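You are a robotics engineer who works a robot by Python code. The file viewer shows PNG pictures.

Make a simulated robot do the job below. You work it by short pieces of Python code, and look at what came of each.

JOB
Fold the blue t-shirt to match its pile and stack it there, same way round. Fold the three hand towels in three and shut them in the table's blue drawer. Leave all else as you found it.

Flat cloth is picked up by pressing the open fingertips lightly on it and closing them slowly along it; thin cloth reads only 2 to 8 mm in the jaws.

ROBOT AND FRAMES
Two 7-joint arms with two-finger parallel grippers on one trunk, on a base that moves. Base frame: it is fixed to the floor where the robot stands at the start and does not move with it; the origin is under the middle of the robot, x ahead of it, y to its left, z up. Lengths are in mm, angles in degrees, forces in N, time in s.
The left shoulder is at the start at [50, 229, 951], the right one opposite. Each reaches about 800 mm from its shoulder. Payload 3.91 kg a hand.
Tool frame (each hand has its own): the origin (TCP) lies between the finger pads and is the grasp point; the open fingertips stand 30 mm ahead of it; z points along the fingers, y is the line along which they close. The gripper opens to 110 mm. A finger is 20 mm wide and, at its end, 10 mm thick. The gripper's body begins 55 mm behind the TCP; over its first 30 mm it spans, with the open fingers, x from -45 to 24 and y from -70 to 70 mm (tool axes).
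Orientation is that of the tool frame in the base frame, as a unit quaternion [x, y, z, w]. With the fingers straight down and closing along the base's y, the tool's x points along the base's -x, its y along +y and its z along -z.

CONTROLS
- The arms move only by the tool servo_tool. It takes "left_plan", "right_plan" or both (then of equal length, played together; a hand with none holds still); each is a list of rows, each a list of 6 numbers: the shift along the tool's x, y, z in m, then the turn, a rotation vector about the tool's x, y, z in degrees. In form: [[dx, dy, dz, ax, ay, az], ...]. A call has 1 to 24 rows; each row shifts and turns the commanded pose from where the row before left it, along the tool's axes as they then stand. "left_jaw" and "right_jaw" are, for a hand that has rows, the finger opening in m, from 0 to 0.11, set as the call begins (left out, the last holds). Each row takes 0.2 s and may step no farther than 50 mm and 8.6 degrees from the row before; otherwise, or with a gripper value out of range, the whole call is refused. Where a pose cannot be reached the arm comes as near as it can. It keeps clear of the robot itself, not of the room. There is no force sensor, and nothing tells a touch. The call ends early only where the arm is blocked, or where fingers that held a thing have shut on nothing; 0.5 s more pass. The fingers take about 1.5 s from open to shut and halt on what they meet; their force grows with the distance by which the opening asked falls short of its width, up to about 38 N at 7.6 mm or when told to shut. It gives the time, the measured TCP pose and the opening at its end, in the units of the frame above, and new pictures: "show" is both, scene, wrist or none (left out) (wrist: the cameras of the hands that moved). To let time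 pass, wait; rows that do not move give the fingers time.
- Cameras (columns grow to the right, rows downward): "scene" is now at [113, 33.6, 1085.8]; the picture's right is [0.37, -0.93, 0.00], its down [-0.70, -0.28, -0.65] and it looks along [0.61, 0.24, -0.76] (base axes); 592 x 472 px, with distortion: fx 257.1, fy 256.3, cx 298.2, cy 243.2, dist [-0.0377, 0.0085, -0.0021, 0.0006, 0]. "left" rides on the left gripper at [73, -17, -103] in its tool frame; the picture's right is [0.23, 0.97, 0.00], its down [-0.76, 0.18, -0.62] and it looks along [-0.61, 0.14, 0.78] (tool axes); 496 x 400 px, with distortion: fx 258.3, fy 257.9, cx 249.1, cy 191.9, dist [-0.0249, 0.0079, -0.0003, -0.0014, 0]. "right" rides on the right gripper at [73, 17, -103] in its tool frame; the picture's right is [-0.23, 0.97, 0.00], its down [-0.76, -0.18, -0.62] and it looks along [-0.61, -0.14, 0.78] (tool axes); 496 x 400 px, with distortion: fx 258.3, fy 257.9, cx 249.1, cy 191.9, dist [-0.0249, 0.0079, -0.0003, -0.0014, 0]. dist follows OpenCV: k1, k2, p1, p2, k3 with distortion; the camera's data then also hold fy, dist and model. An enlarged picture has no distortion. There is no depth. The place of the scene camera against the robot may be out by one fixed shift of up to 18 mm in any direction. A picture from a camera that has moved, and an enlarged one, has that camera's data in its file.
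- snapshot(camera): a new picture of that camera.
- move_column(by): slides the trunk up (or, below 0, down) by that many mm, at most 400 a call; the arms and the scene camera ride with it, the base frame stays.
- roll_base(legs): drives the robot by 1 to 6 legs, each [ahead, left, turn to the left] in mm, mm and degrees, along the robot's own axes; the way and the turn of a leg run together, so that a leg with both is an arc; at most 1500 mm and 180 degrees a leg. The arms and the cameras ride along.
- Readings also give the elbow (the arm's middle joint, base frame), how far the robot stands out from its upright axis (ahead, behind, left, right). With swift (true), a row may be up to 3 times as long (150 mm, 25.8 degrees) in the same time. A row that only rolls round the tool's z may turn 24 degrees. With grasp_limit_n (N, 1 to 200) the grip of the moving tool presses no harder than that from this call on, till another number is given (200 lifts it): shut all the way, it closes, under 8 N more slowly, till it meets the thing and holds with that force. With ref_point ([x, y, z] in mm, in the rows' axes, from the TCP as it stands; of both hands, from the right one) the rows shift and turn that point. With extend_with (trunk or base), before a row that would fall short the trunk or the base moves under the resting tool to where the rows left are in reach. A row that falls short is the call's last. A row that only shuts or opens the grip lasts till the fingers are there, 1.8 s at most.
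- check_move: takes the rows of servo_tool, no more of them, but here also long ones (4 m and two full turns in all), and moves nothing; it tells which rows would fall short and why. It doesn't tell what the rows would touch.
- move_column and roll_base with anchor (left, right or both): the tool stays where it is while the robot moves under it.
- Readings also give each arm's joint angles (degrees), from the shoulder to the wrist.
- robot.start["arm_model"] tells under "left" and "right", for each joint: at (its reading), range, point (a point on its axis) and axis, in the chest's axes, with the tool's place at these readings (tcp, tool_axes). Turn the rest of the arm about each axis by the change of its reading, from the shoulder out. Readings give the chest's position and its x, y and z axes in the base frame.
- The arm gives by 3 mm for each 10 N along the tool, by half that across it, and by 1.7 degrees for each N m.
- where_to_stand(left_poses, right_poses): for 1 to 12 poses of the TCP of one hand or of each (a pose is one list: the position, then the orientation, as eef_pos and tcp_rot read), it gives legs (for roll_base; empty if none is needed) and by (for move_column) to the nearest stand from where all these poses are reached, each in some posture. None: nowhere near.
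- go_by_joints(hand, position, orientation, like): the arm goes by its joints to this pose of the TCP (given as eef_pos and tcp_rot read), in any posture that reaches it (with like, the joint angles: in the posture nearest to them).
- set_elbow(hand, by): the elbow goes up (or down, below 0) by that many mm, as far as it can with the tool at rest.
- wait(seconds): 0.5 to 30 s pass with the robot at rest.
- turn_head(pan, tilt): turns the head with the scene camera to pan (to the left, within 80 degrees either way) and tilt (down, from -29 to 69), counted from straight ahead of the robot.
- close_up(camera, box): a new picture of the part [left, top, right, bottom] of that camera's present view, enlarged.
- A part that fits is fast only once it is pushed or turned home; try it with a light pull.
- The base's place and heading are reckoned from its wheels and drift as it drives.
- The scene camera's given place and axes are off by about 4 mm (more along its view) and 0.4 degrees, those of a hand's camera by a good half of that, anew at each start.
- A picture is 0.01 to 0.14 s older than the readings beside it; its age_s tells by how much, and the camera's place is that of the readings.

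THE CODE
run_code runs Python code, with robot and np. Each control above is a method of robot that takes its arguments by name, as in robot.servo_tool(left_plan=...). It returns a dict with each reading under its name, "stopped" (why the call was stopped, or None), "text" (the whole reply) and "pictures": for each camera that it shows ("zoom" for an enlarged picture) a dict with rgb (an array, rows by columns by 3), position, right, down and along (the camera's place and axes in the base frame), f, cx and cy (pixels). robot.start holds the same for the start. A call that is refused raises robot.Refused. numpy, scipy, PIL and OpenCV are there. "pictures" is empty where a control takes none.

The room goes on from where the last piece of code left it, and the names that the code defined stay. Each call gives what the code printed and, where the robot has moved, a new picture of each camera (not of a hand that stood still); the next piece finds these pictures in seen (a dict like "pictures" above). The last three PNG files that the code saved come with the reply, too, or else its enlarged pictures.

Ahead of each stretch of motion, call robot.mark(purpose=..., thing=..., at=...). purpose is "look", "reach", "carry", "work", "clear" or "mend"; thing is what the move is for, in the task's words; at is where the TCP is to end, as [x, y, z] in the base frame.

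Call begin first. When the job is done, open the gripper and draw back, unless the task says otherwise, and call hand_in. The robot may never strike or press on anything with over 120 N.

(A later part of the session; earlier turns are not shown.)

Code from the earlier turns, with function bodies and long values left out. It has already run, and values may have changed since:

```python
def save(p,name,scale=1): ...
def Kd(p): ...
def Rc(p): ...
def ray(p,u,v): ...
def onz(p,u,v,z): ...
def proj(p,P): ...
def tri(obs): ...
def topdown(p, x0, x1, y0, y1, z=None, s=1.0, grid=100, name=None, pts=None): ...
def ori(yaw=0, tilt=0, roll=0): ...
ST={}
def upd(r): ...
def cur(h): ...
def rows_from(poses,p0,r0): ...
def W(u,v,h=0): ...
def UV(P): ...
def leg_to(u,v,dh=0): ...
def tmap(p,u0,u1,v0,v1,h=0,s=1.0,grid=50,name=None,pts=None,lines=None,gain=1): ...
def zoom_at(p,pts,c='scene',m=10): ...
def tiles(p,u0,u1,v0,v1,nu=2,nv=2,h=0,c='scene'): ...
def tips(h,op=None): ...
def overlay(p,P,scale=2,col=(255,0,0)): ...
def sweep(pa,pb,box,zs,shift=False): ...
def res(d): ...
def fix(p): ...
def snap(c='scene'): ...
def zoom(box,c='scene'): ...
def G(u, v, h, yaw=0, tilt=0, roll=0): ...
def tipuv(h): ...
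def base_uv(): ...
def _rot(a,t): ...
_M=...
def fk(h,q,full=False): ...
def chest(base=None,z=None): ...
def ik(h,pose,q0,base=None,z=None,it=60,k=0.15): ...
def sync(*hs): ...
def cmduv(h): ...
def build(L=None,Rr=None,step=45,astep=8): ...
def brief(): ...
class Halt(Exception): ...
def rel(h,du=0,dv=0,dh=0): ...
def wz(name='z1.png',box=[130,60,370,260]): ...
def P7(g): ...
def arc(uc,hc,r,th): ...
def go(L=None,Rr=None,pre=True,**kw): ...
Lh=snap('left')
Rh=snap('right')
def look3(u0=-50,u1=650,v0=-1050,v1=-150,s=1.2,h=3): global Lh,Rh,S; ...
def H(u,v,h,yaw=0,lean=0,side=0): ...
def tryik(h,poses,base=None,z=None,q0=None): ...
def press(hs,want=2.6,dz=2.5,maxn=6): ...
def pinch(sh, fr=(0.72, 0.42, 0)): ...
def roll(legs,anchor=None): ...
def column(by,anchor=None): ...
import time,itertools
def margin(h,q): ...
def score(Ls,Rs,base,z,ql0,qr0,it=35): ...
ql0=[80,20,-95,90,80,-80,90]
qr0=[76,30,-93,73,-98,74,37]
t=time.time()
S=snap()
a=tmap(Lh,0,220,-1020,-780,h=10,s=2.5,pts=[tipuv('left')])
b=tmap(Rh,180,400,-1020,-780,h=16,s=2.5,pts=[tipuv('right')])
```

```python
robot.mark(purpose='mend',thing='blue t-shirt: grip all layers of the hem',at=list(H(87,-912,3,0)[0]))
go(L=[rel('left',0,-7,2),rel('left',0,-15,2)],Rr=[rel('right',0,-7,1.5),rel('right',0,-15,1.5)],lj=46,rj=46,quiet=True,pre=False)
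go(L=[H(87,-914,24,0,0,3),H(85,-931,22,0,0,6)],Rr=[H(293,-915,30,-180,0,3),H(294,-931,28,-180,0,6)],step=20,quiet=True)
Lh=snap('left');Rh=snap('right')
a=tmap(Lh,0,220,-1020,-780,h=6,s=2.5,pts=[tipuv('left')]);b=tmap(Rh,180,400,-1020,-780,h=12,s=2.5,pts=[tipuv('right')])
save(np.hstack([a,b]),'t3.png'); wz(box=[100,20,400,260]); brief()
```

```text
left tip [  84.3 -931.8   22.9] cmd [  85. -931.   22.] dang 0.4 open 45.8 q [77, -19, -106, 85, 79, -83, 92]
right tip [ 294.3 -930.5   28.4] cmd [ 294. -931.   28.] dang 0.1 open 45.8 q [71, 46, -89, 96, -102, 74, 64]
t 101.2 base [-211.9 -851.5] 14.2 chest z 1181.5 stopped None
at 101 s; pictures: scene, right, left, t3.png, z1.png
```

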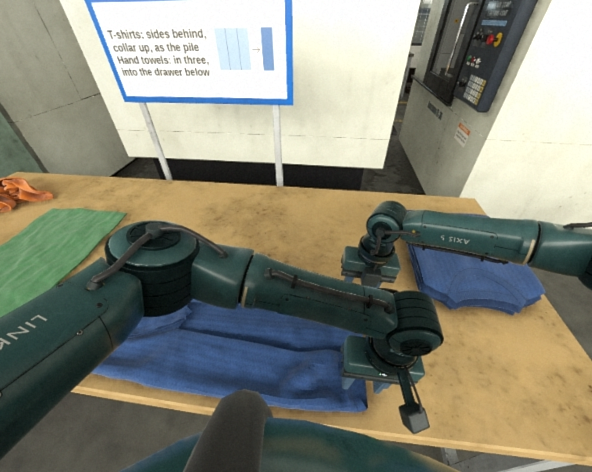

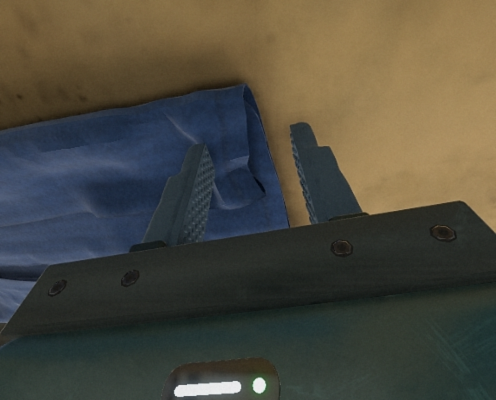

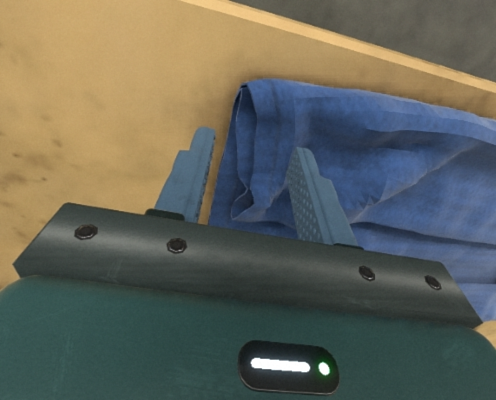

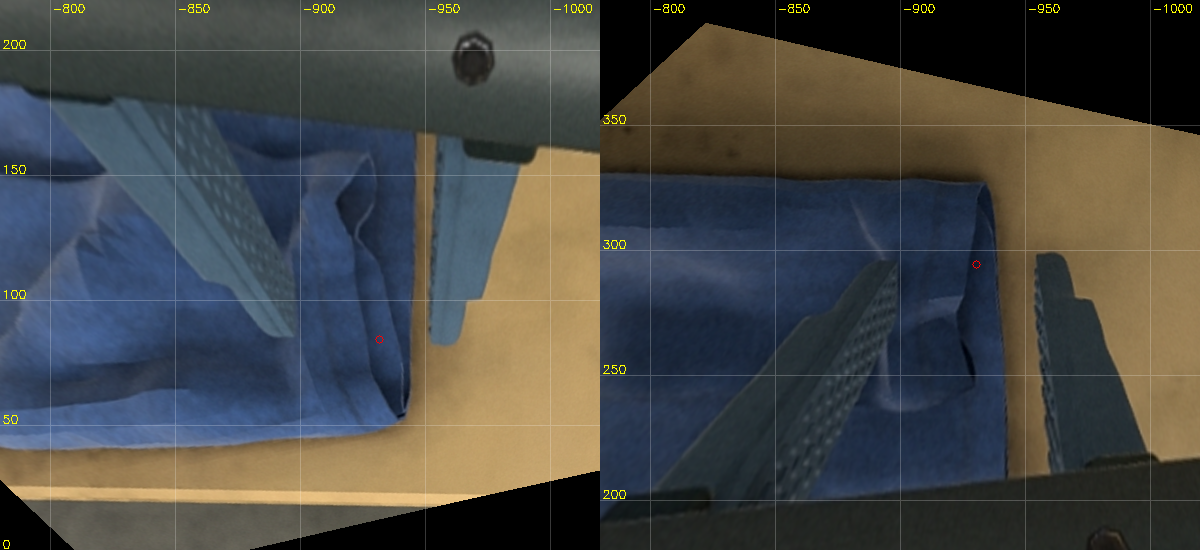

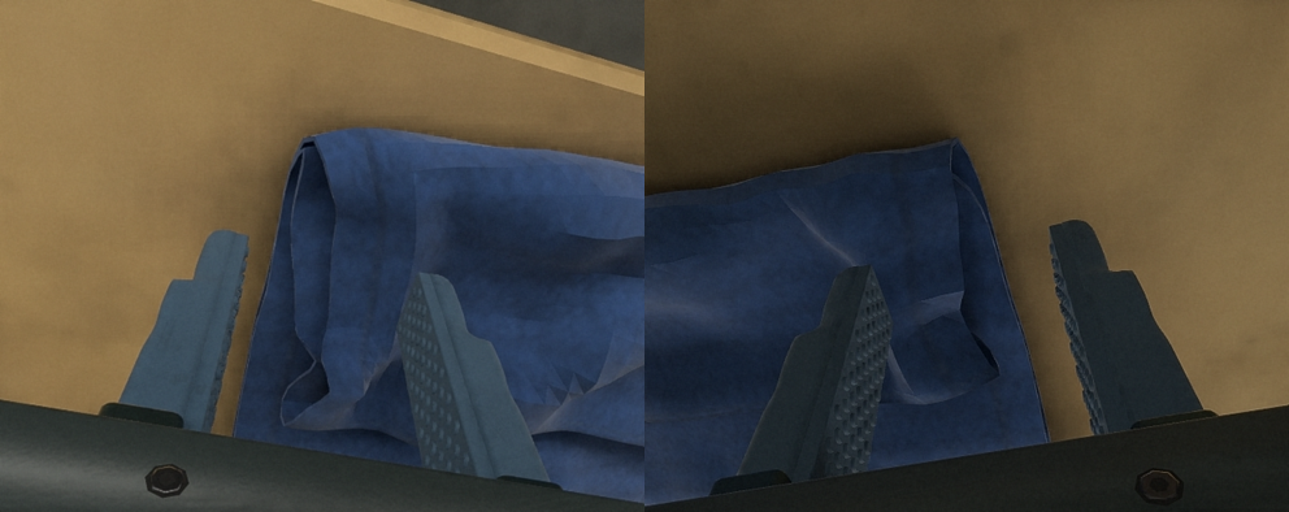

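```python
go(L=[H(82,-925,12,0,0,6),H(82,-925,0.5,0,0,6)],Rr=[H(296,-919,18,-180,0,6),H(296,-919,6.5,-180,0,6)],step=[12,6],quiet=True)
press(['left','right'],want=3)
wz('z2.png',box=[100,20,400,260])
def epinch(sh,fr=(0.75,0.5,0.28,0),lower=(0.5,0.6,0.6,0.0),tot=None):
    op={h:ST[h+'_opening'] for h in sh}; f0=1
    for f,lo in zip(fr,lower):
        d=f0-f; f0=f
        w={h:[rel(h,sh[h][0]*d,sh[h][1]*d,-lo)] for h in sh}
        if f==0: w={h:w[h]*2 for h in w}
        go(L=w.get('left'),Rr=w.get('right'),lj=op['left']*f if 'left' in sh else None,rj=op['right']*f if 'right' in sh else None,quiet=True,pre=False)
    brief()
epinch({'left':(0,20),'right':(0,20)})
wz(box=[100,20,400,260])
```

```text
{'left': (np.float64(4.0), np.float64(0.5)), 'right': (np.float64(11.2), np.float64(6.5))}
left tip [  81.2 -907.4    3.3] cmd [  82.  -905.    -1.2] dang 0.4 open 5.9 q [76, -14, -109, 88, 77, -81, 93]
right tip [ 296.9 -898.4   11.3] cmd [ 296.  -899.     4.8] dang 0.2 open 7.0 q [70, 40, -90, 91, -103, 72, 66]
t 105.8 base [-211.9 -851.5] 14.2 chest z 1182.6 stopped None
at 106 s; pictures: scene, right, left, z2.png, z1.png
```

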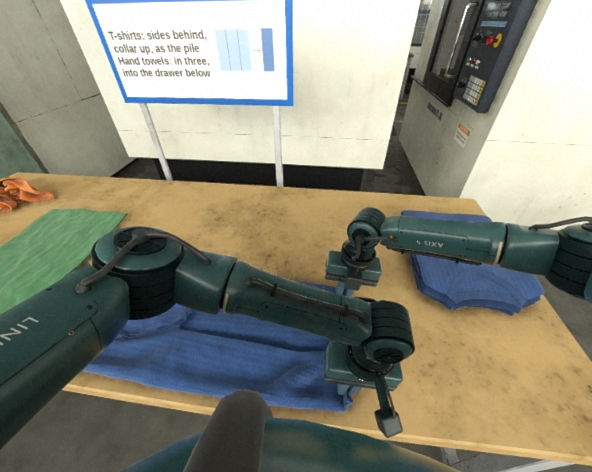

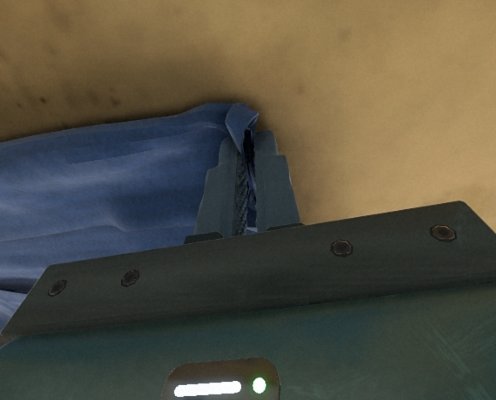

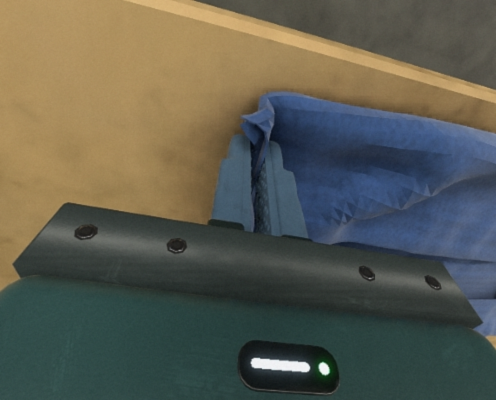

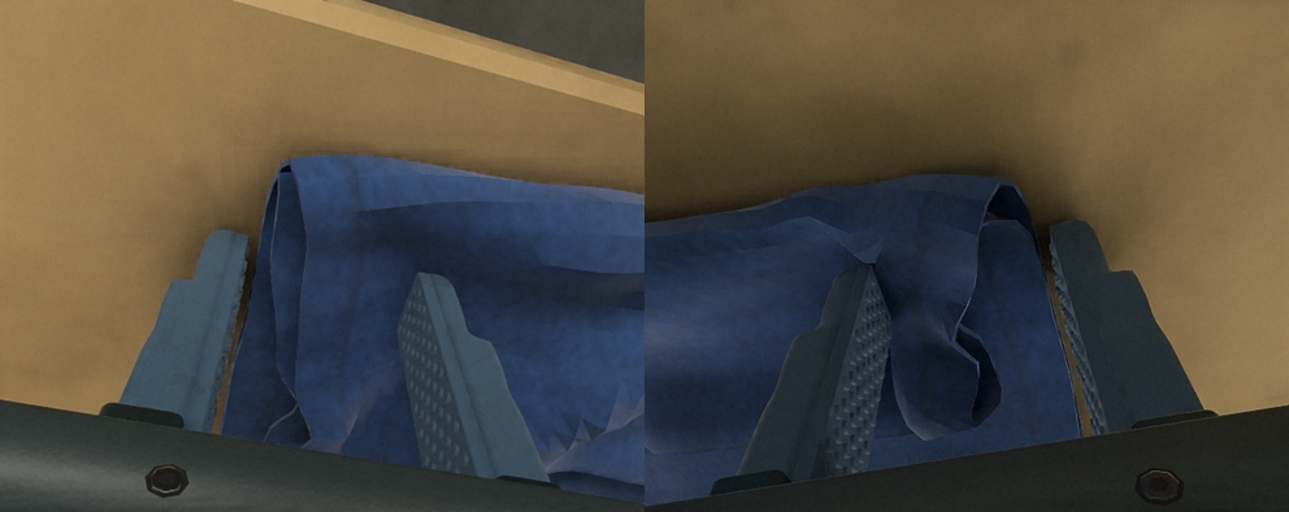

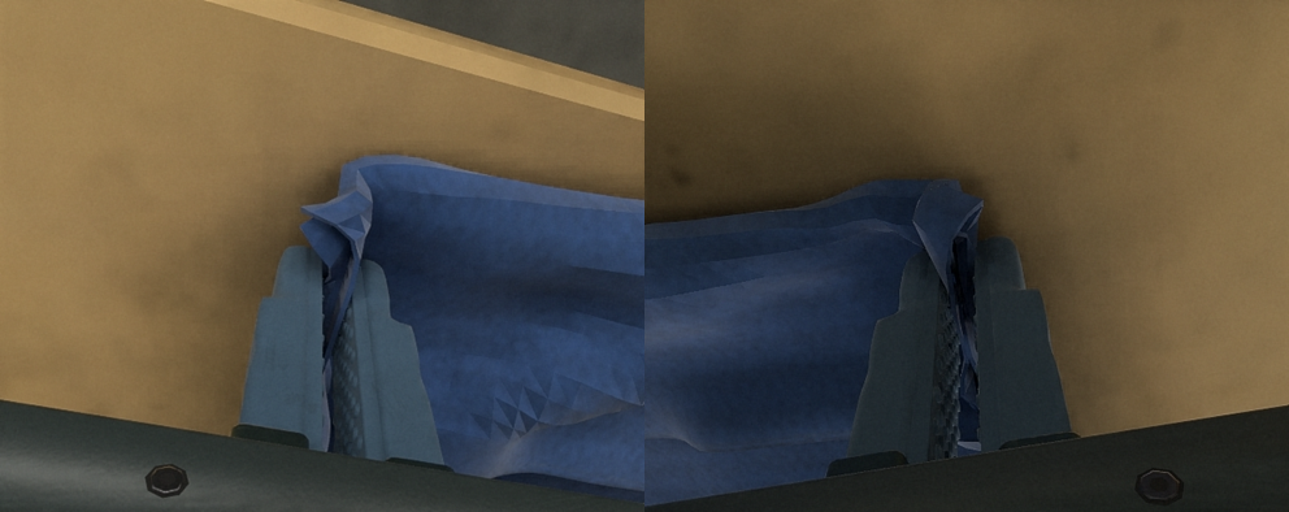

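```python
ql0=ST['left_joint angles'];qr0=ST['right_joint angles']
for sd in (5,0,-10,-20):
    print(sd,[round(score([H(84,-620,270,0,0,sd)],[H(298,-614,276,-180,0,sd)],(-212,v,14.2),1181,ql0,qr0),1) for v in (-851,-560,-520,-480,-450)])
for v in (-560,-520,-480,-450,-420):
    print(v,[round(score([H(86,-315,30,0,0,sd)],[H(300,-309,36,-180,0,sd)],(-212,v,14.2),1181,ql0,qr0),1) for sd in (0,-10,-20,-30)])
```

```text
5 [np.float64(5.9), np.float64(11.1), np.float64(3.7), np.float64(-51.3), np.float64(-110.7)]
0 [np.float64(-71.4), np.float64(14.5), np.float64(7.1), np.float64(-14.1), np.float64(-74.8)]
-10 [np.float64(-44.1), np.float64(15.0), np.float64(13.7), np.float64(6.3), np.float64(-0.8)]
-20 [np.float64(-101.3), np.float64(11.5), np.float64(11.0), np.float64(10.0), np.float64(7.1)]
-560 [np.float64(-73.2), np.float64(-119.0), np.float64(-179.0), np.float64(-223.5)]
-520 [np.float64(7.1), np.float64(-72.0), np.float64(-115.7), np.float64(-171.7)]
-480 [np.float64(19.0), np.float64(7.4), np.float64(-60.3), np.float64(-111.3)]
-450 [np.float64(25.8), np.float64(16.5), np.float64(3.1), np.float64(-39.3)]
-420 [np.float64(28.0), np.float64(23.6), np.float64(13.8), np.float64(-55.7)]
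at 106 s; pictures: none, as the robot has not moved
```

```python
Lw=[H(82,-893,16,0,0,4),H(84,-628,266,0,0,-20)]; Rw=[H(296,-886,23,-180,0,6),H(298,-621,273,-180,0,12)]
print([round(score(Lw[-1:],Rw[-1:],(-212,v,14.2),1181,ql0,qr0),1) for v in (-851,-750,-650,-550,-440)])
robot.mark(purpose='work',thing='blue t-shirt: fold hem up to the collar',at=list(Lw[-1][0]))
go(L=Lw,Rr=Rw,step=[10,32])
S=snap(); save(S,'s.png',1.6)
```

```text
[np.float64(16.7), np.float64(19.4), np.float64(25.3), np.float64(23.8), np.float64(3.8)]
left tip [  84.3 -628.2  266.9] cmd [  84. -628.  266.] dang 0.3 open 5.0 q [96, 58, -78, 123, 114, -86, 54]
right tip [ 298.  -621.9  273.6] cmd [ 298. -621.  273.] dang 0.2 open 6.2 q [96, -7, -77, 47, -89, 92, 69]
t 109.3 base [-212.  -851.5] 14.2 chest z 1181.9 stopped None
at 110 s; pictures: scene, right, left, s.png
```

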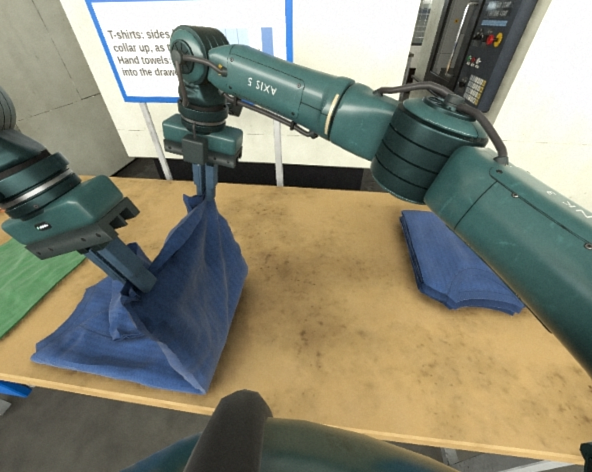

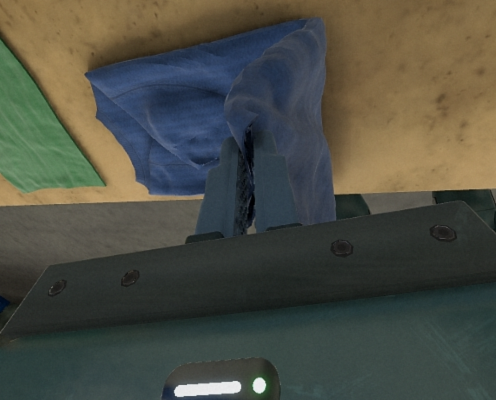

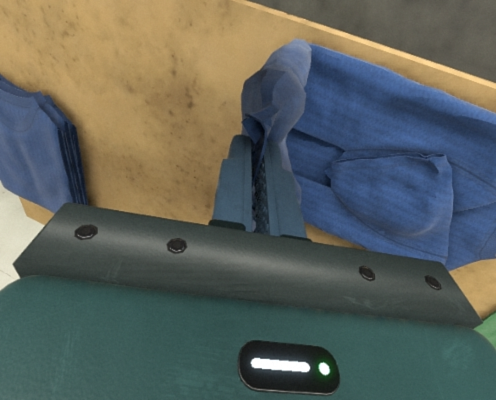

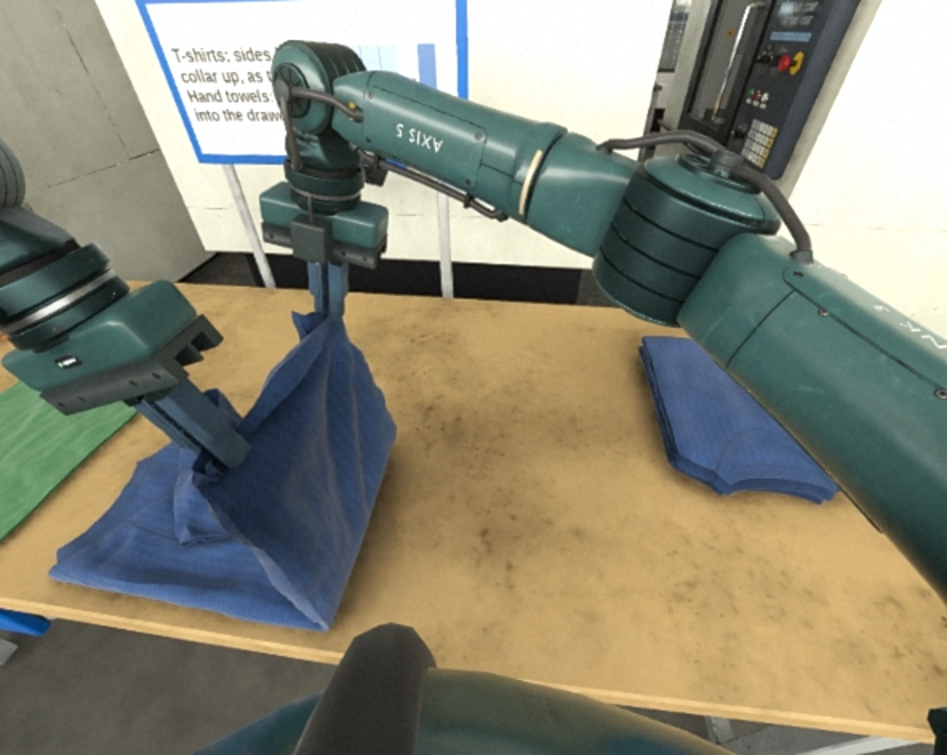

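```python
roll([leg_to(-208,-455,14.2)],anchor='both'); brief()
S=snap();Lh=snap('left');Rh=snap('right')
tmap(tiles(S,0,450,-750,-150,2,2),-50,450,-800,-100,h=5,s=1.5,name='t.png',gain=1.3)
a=tmap(Lh,-20,400,-750,-200,h=5,s=1.2,gain=1.3);b=tmap(Rh,-20,400,-750,-200,h=12,s=1.2,gain=1.3)
save(np.hstack([a,b]),'t3.png')
```

```text
left tip [  84.1 -614.3  266.7] cmd [  84.1 -614.3  266.7] dang 0.0 open 5.0 q [104, -16, -84, 91, 103, -72, 93]
right tip [ 298.2 -608.3  273.6] cmd [ 298.2 -608.3  273.6] dang 0.0 open 6.2 q [88, 62, -68, 102, -80, 100, 56]
t 118.9 base [-205.9 -439.3] 13.9 chest z 1182.0 stopped None
at 120 s; pictures: scene, right, left, t.png, t3.png
```

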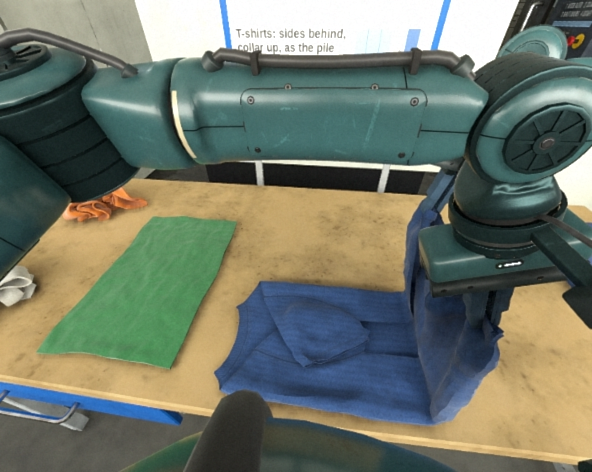

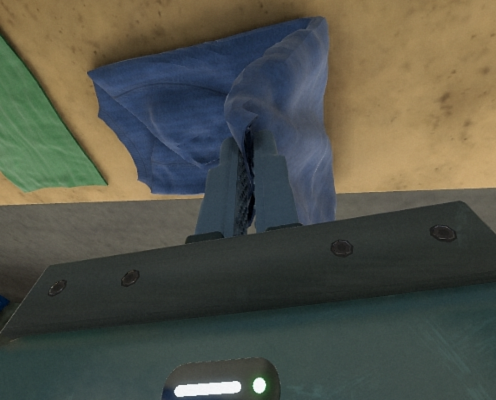

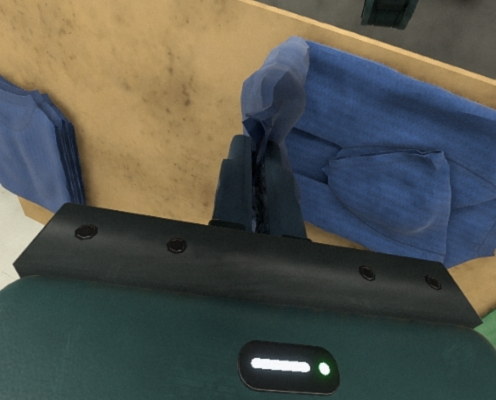

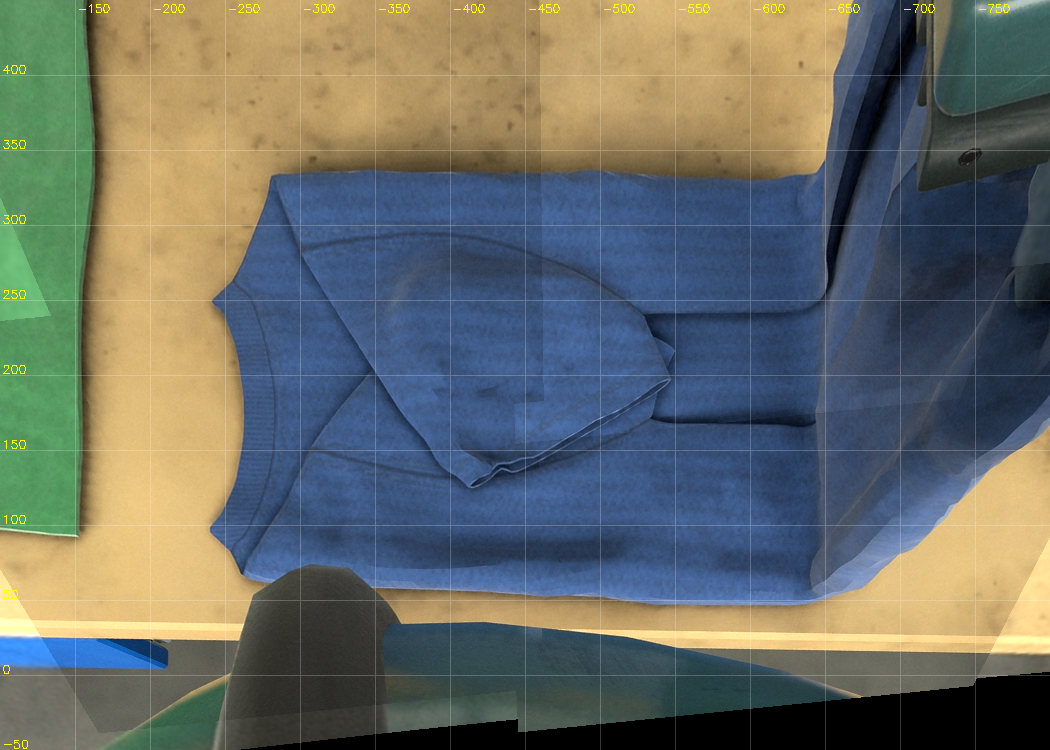

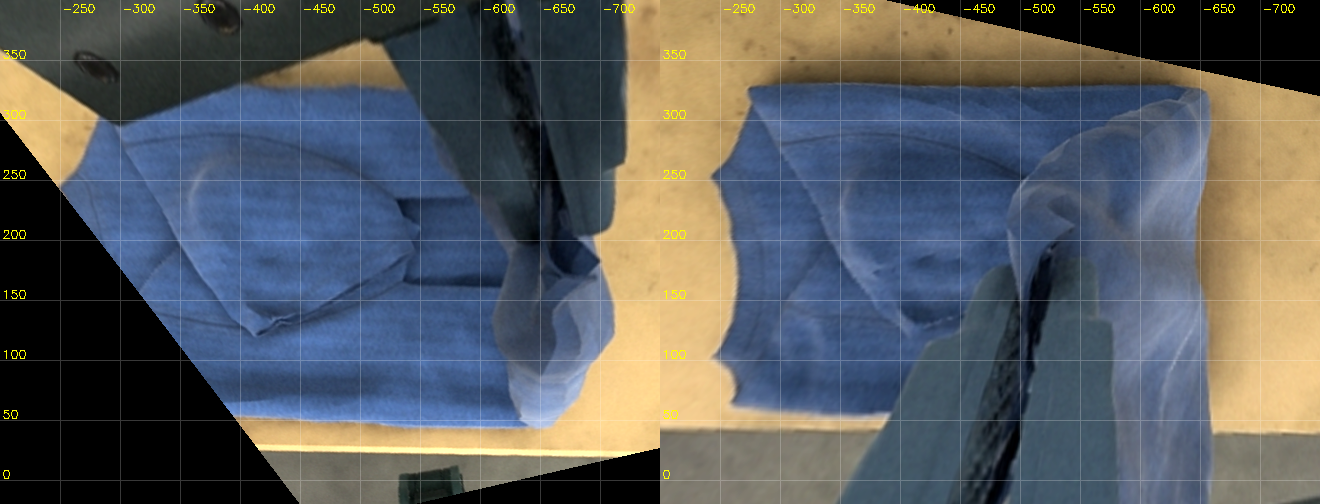

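```python
Lw=[H(85,-560,268,0,0,-20),H(91,-345,62,0,0,-22),H(92,-316,32,0,0,-24)]; Rw=[H(299,-554,274,-180,0,8),H(302,-345,68,-180,0,-14),H(302,-316,38,-180,0,-18)]
robot.mark(purpose='work',thing='blue t-shirt: fold hem up to the collar',at=list(Lw[-1][0]))
go(L=Lw,Rr=Rw,step=[30,32,16])
S=snap();Lh=snap('left');Rh=snap('right')
tmap(tiles(S,0,450,-750,-150,2,2),-50,450,-800,-100,h=15,s=1.5,name='t.png',gain=1.3)
wz(box=[0,0,496,280])
```

```text
left tip [  91.2 -316.    31.6] cmd [  92. -316.   32.] dang 0.1 open 5.0 q [80, 40, -110, 120, 80, -49, 65]
right tip [ 302.6 -315.9   37.9] cmd [ 302. -316.   38.] dang 0.3 open 5.5 q [76, -10, -94, 39, -105, 95, 66]
t 123.0 base [-205.9 -439.2] 13.9 chest z 1182.4 stopped None
at 123 s; pictures: scene, right, left, t.png, z1.png
```

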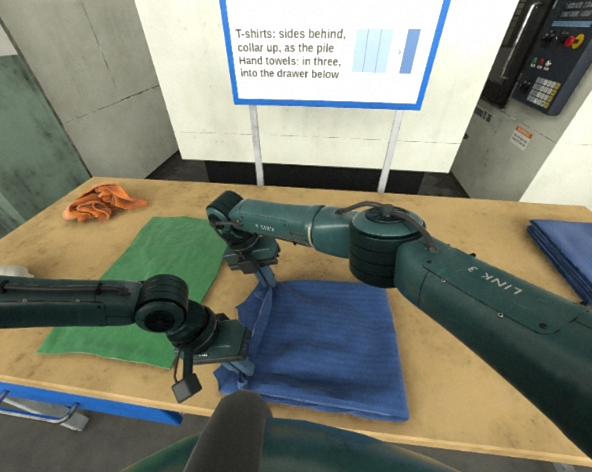

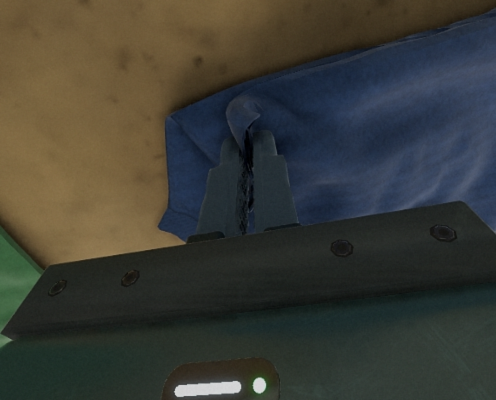

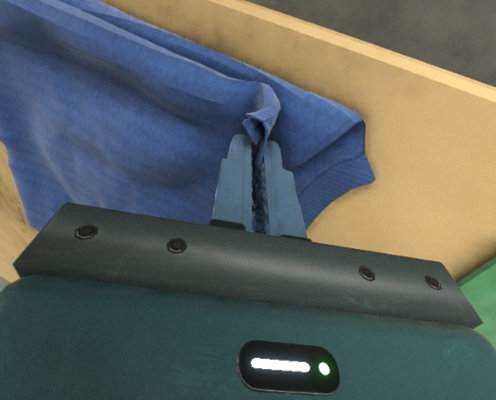

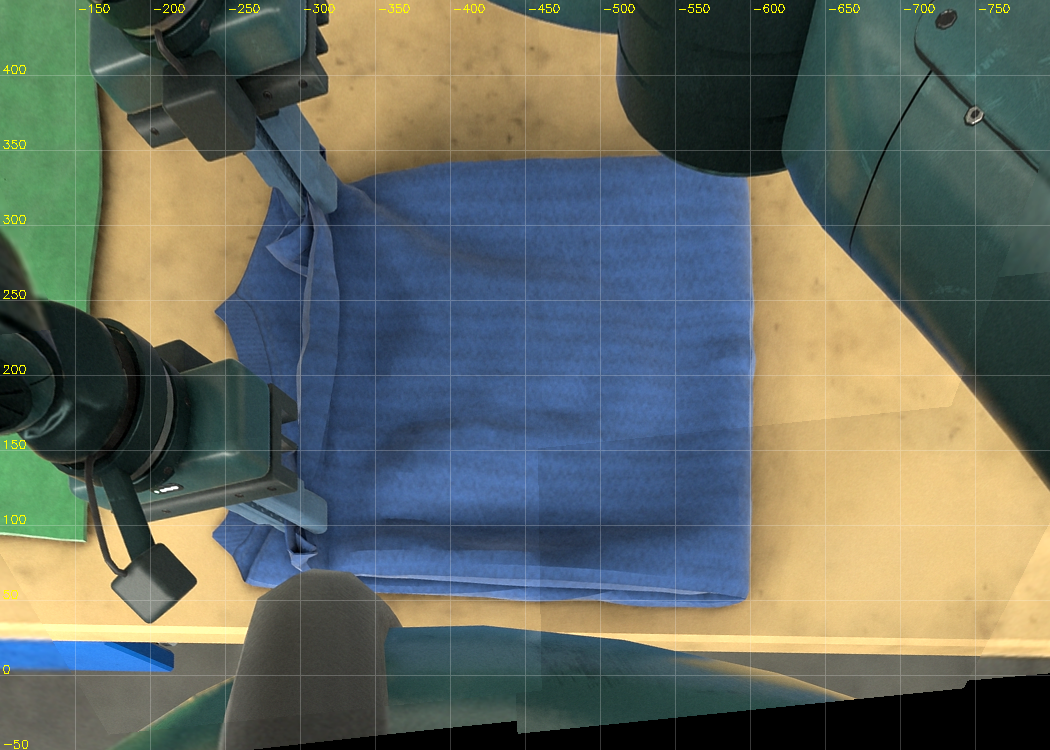

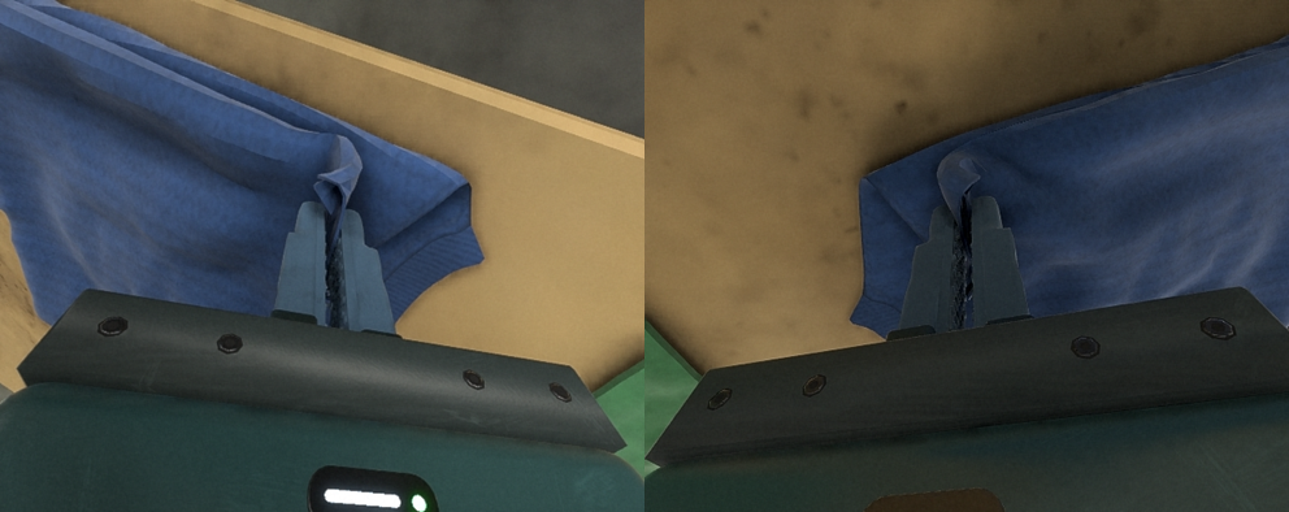

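```python
go(L=[H(87,-308,25,0,0,-22)],Rr=[H(297,-308,31,-180,0,-16)],step=10,quiet=True)
robot.mark(purpose='clear',thing='blue t-shirt: hem',at=list(H(87,-250,80,0,0,0)[0]))
go(L=[H(87,-305,26,0,0,-17),H(87,-302,26,0,0,-12)],Rr=[H(297,-305,32,-180,0,-12),H(297,-302,32,-180,0,-8)],lj=32,rj=32,quiet=True)
go(L=[H(87,-250,24,0,0,0),H(87,-245,75,0,0,0)],Rr=[H(297,-250,30,-180,0,8),H(297,-250,80,-180,0,5)],step=[15,30])
S=snap();Lh=snap('left');Rh=snap('right')
tmap(tiles(S,0,450,-750,-150,2,2),-50,450,-800,-100,h=15,s=1.5,name='t.png',gain=1.3)
wz(box=[0,0,496,280])
save(zoom([205,265,345,415]),'z2.png',1.6)
```

```text
left tip [  86.3 -244.6   75.1] cmd [  87. -245.   75.] dang 0.3 open 32.1 q [93, 38, -112, 125, 80, -72, 75]
right tip [ 297.4 -249.2   80.8] cmd [ 297. -250.   80.] dang 0.3 open 32.3 q [77, -2, -85, 55, -102, 83, 71]
t 126.9 base [-205.9 -439.2] 13.9 chest z 1182.1 stopped None
at 127 s; pictures: scene, right, left, t.png, z1.png, z2.png
```

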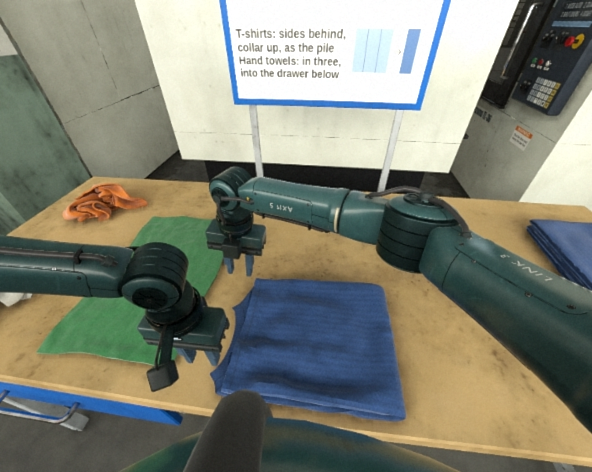

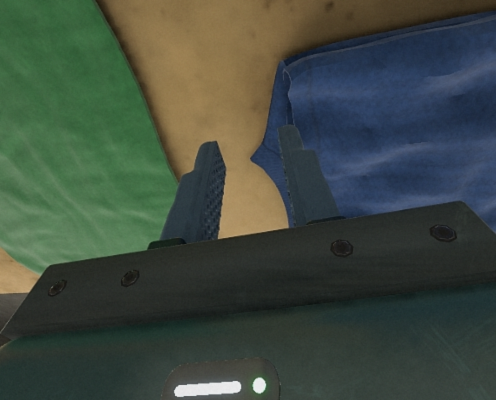

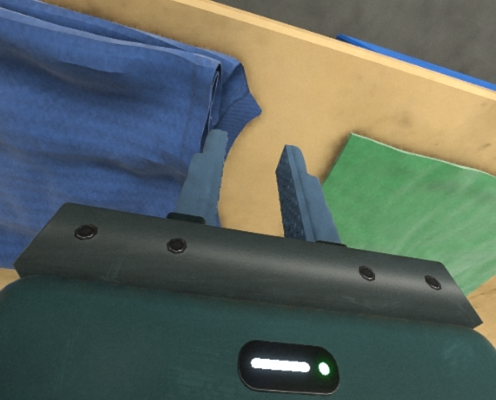

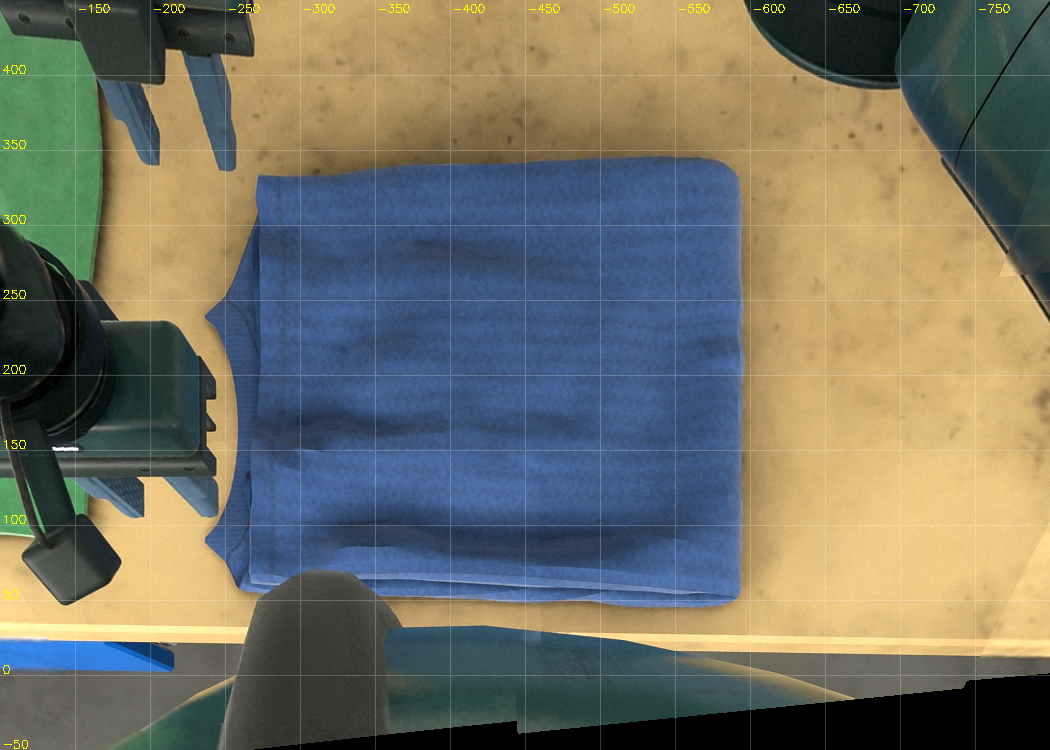

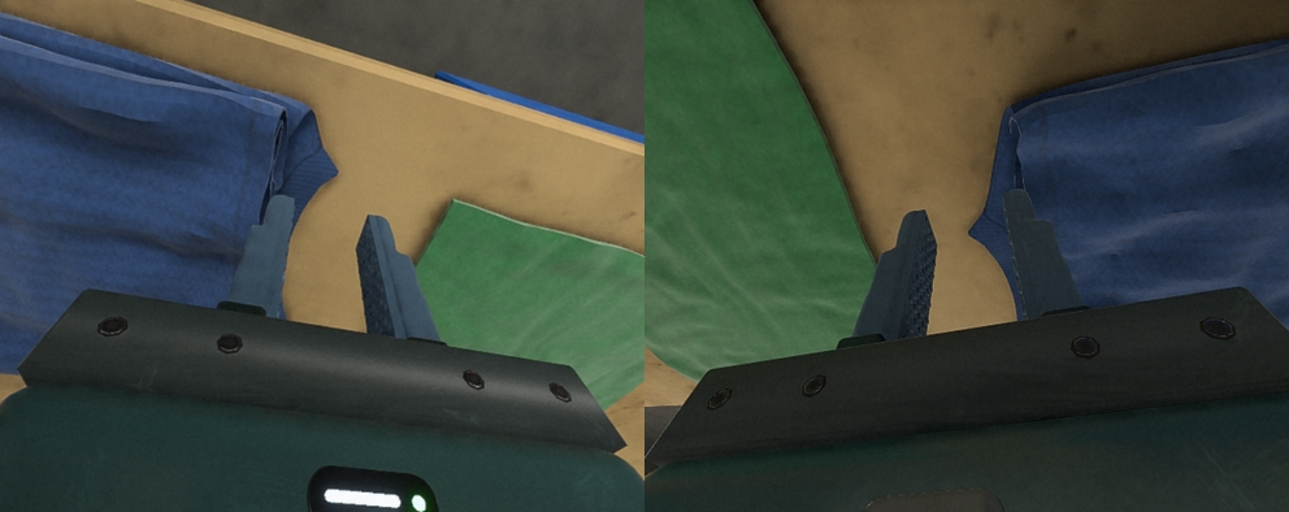

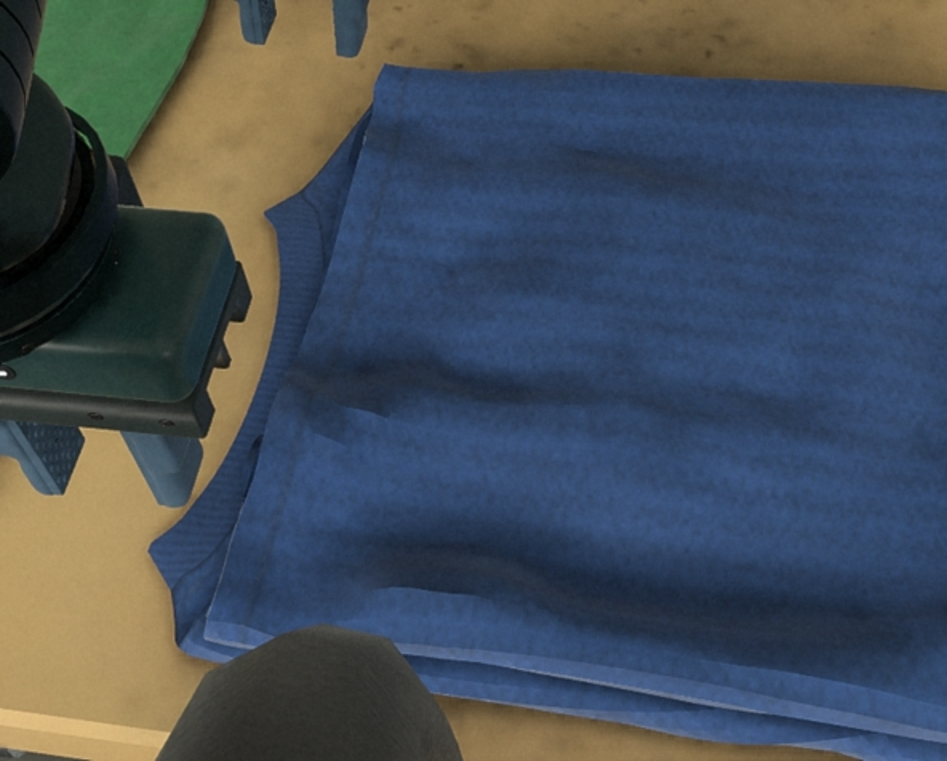

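```python
for z in (1181,1270):
  B=(-190,-1222,0); print(z)
  tryik('left',[H(200,-1117,420,-90,10),H(620,-1117,400,-90,70),H(480,-1117,220,-90,62),H(335,-1117,72,-90,60),H(280,-1117,72,-90,45)],B,z,q0=[100,40,-90,110,90,-80,-20])
  tryik('right',[H(200,-1327,420,-270,10),H(620,-1327,400,-270,70),H(480,-1327,220,-270,62),H(335,-1327,72,-270,60),H(280,-1327,72,-270,45)],B,z,q0=[100,40,-90,110,-90,80,150])
  tryik('right',[H(200,-1327,420,-270,10),H(620,-1327,400,-270,70),H(480,-1327,220,-270,62),H(335,-1327,72,-270,60),H(280,-1327,72,-270,45)],B,z,q0=[100,40,-90,110,90,-80,-20])
```

```text
1181
left [  200. -1117.   420.] [ 131.   33.  -91.  102.  119. -100.  -18.] err 0.0 0.0 elb [256.2 379.3 177.1]
left [  620. -1117.   400.] [ 97.  11. -84.  47.  40. -47. -36.] err 0.0 0.0 elb [355.8 267.   39.5]
left [  480. -1117.   220.] [ 76.  29. -82.  93.  19. -67. -15.] err 0.0 0.0 elb [322.3 363.4 -65.6]
left [  335. -1117.    72.] [ 46.  35. -80. 113.  -8. -77.  -6.] err 0.0 0.0 elb [ 243.5  390.9 -181.2]
left [  280. -1117.    72.] [ 47.  36. -76. 122.  10. -87. -12.] err 0.0 0.0 elb [ 243.6  396.4 -176.1]
right [  200. -1327.   420.] [ 144.   31. -107.  102.  -53.   90.  156.] err 0.0 0.0 elb [ 218.5 -372.   218.3]
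right [  620. -1327.   400.] [ 100.   11.  -90.   47. -136.   46.  147.] err 0.0 0.0 elb [ 353.8 -267.7   51.9]
right [  480. -1327.   220.] [  70.   28.  -73.   93. -163.   69.  159.] err 1.9 0.6 elb [ 317.1 -358.2  -92.2]
right [  335. -1327.    72.] [  54.   37.  -88.  116. -163.   78.  171.] err 72.3 22.3 elb [ 259.4 -399.1 -154. ]
right [  280. -1327.    72.] [  53.   37.  -83.  122. -163.   86.  171.] err 15.4 5.0 elb [ 257.9 -400.6 -154.4]
right [  200. -1327.   420.] [ 131.   33.  -91.  102.  119. -100.  -18.] err 0.0 0.0 elb [ 256.3 -379.3  177.1]
right [  620. -1327.   400.] [ 97.  11. -84.  47.  40. -47. -36.] err 0.0 0.0 elb [ 355.8 -267.    39.5]
right [  480. -1327.   220.] [ 76.  29. -82.  93.  19. -67. -15.] err 0.0 0.0 elb [ 322.3 -363.4  -65.5]
right [  335. -1327.    72.] [ 46.  35. -80. 113.  -8. -77.  -6.] err 0.0 0.0 elb [ 243.6 -390.9 -181.2]
right [  280. -1327.    72.] [ 47.  36. -76. 122.  10. -87. -12.] err 0.0 0.0 elb [ 243.7 -396.3 -176.1]
1270
left [  200. -1117.   420.] [121.  36. -93. 114. 110. -92. -12.] err 0.0 0.0 elb [275.9 394.2 134.8]
left [  620. -1117.   400.] [ 88.  12. -84.  51.  28. -44. -27.] err 0.0 0.0 elb [356.8 276.6  -9.7]
left [  480. -1117.   220.] [ 64.  27. -80.  88.   7. -62. -13.] err 0.0 0.0 elb [ 306.8  352.5 -123.6]
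left [  335. -1117.    72.] [ 34.  31. -77. 100. -20. -66.  -3.] err 0.0 0.0 elb [ 208.9  370.8 -226.1]
left [  280. -1117.    72.] [ 30.  32. -70. 111.  -4. -75. -16.] err 0.0 0.0 elb [ 192.7  379.6 -231.2]
right [  200. -1327.   420.] [ 135.   34. -109.  114.  -63.   81.  163.] err 0.0 0.0 elb [ 244.5 -385.2  185.2]
right [  620. -1327.   400.] [  88.   12.  -84.   51. -152.   44.  153.] err 0.0 0.0 elb [ 356.8 -276.6  -10.3]
right [  480. -1327.   220.] [  70.   28.  -89.   88. -163.   61.  171.] err 20.5 6.3 elb [ 316.7 -355.6  -96.7]
right [  335. -1327.    72.] [  42.   34.  -86.  107. -163.   69.  171.] err 105.4 32.0 elb [ 229.2 -385.9 -199.5]
right [  280. -1327.    72.] [  45.   36.  -87.  112. -163.   76.  171.] err 48.7 15.0 elb [ 237.2 -392.9 -186. ]
right [  200. -1327.   420.] [121.  36. -93. 114. 110. -92. -12.] err 0.0 0.0 elb [ 275.9 -394.2  134.8]
right [  620. -1327.   400.] [ 88.  12. -84.  51.  28. -44. -27.] err 0.0 0.0 elb [ 356.8 -276.6   -9.6]
right [  480. -1327.   220.] [ 64.  27. -80.  88.   7. -62. -13.] err 0.0 0.0 elb [ 306.9 -352.5 -123.6]
right [  335. -1327.    72.] [ 34.  31. -77. 100. -20. -66.  -3.] err 0.0 0.0 elb [ 208.9 -370.8 -226.2]
right [  280. -1327.    72.] [ 30.  32. -70. 111.  -4. -75. -16.] err 0.0 0.0 elb [ 192.8 -379.6 -231.2]
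at 127 s; pictures: none, as the robot has not moved
```

```python
qa=np.array(ST['right_joint angles'])
g=H(300,-285,80,-180,0,-6)
qb,e,a,_=ik('right',g,[77,-2,-85,55,78,-83,-109]); print(qb,e,a)
c,Rb=chest()
xl,Rl,Pl,_=fk('left',ST['left_joint angles'],True)
print('left wrist',UV(c+Rb.apply(Pl[5])),'elbow',UV(c+Rb.apply(Pl[3])))
for t in np.linspace(0,1,9):
    x,Rm,P,A=fk('right',qa+(qb-qa)*t,True); print(UV(c+Rb.apply(x+Rm[:,2]*30)),'cam',UV(c+Rb.apply(x+Rm@np.array([73,17,-103]))),'wrist',UV(c+Rb.apply(P[5])))
```

```text
[  81.4   -3.9  -92.7   52.4   82.5  -88.8 -109.1] 1.4921397450962104e-13 3.947507378916606e-14
left wrist [  89.4 -243.5  294.9] elbow [ -4.9  26.2 388.6]
[ 299.3 -248.2   80. ] cam [ 372.  -277.1  211.1] wrist [ 298.8 -267.9  299.1]
[ 257.2 -150.4  117.1] cam [ 355.9 -213.7  214.8] wrist [ 298.7 -266.9  299. ]
[256.5 -79.4 190.3] cam [ 355.6 -178.4  251.1] wrist [ 298.7 -266.   298.9]
[305.5 -49.2 257.6] cam [ 376.3 -181.3  287. ] wrist [ 298.7 -265.2  298.8]
[381.5 -61.4 280.7] cam [ 400.8 -211.6  300. ] wrist [ 298.9 -264.4  298.8]
[ 443.2 -106.   246.4] cam [ 412.7 -248.7  291.3] wrist [ 299.1 -263.7  298.7]
[ 453. -167.  174.] cam [ 410.2 -276.1  271.9] wrist [ 299.3 -263.1  298.7]
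[ 398.5 -229.5  105. ] cam [ 398.3 -288.3  245.9] wrist [ 299.7 -262.5  298.7]
[ 300. -285.   80.] cam [ 373. -288.  214.] wrist [ 300.  -262.   298.8]
at 127 s; pictures: none, as the robot has not moved
```

```python
def joints(h,g,like):
    r=upd(robot.go_by_joints(hand=h,position=[float(x) for x in g[0]],orientation=[float(x) for x in g[1].as_quat()],like=[float(x) for x in like])); sync(h)
    if r['stopped']: print(r['text'])
    return r
robot.mark(purpose='reach',thing='blue t-shirt: collar end of the packet',at=list(H(303,-284,12,-180,0,-10)[0]))
joints('right',g,qb)
go(L=[H(77,-271,42,0,0,-8)],Rr=[H(303,-282,48,-180,0,-10)],lj=66,rj=52,step=25)
Lh=snap('left');Rh=snap('right')
a=tmap(Lh,0,220,-400,-160,h=8,s=2.5,pts=[tipuv('left')]);b=tmap(Rh,180,400,-400,-160,h=14,s=2.5,pts=[tipuv('right')])
save(np.hstack([a,b]),'t3.png'); wz(box=[100,20,400,260])
```

```text
left tip [  76.  -270.4   42.5] cmd [  77. -271.   42.] dang 0.1 open 66.1 q [88, 38, -114, 125, 75, -63, 75]
right tip [ 302.8 -283.1   48.4] cmd [ 303. -282.   48.] dang 0.2 open 52.4 q [78, -11, -93, 40, 79, -90, -114]
t 133.6 base [-205.9 -439.2] 13.9 chest z 1181.5 stopped None
at 134 s; pictures: scene, right, left, t3.png, z1.png
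```

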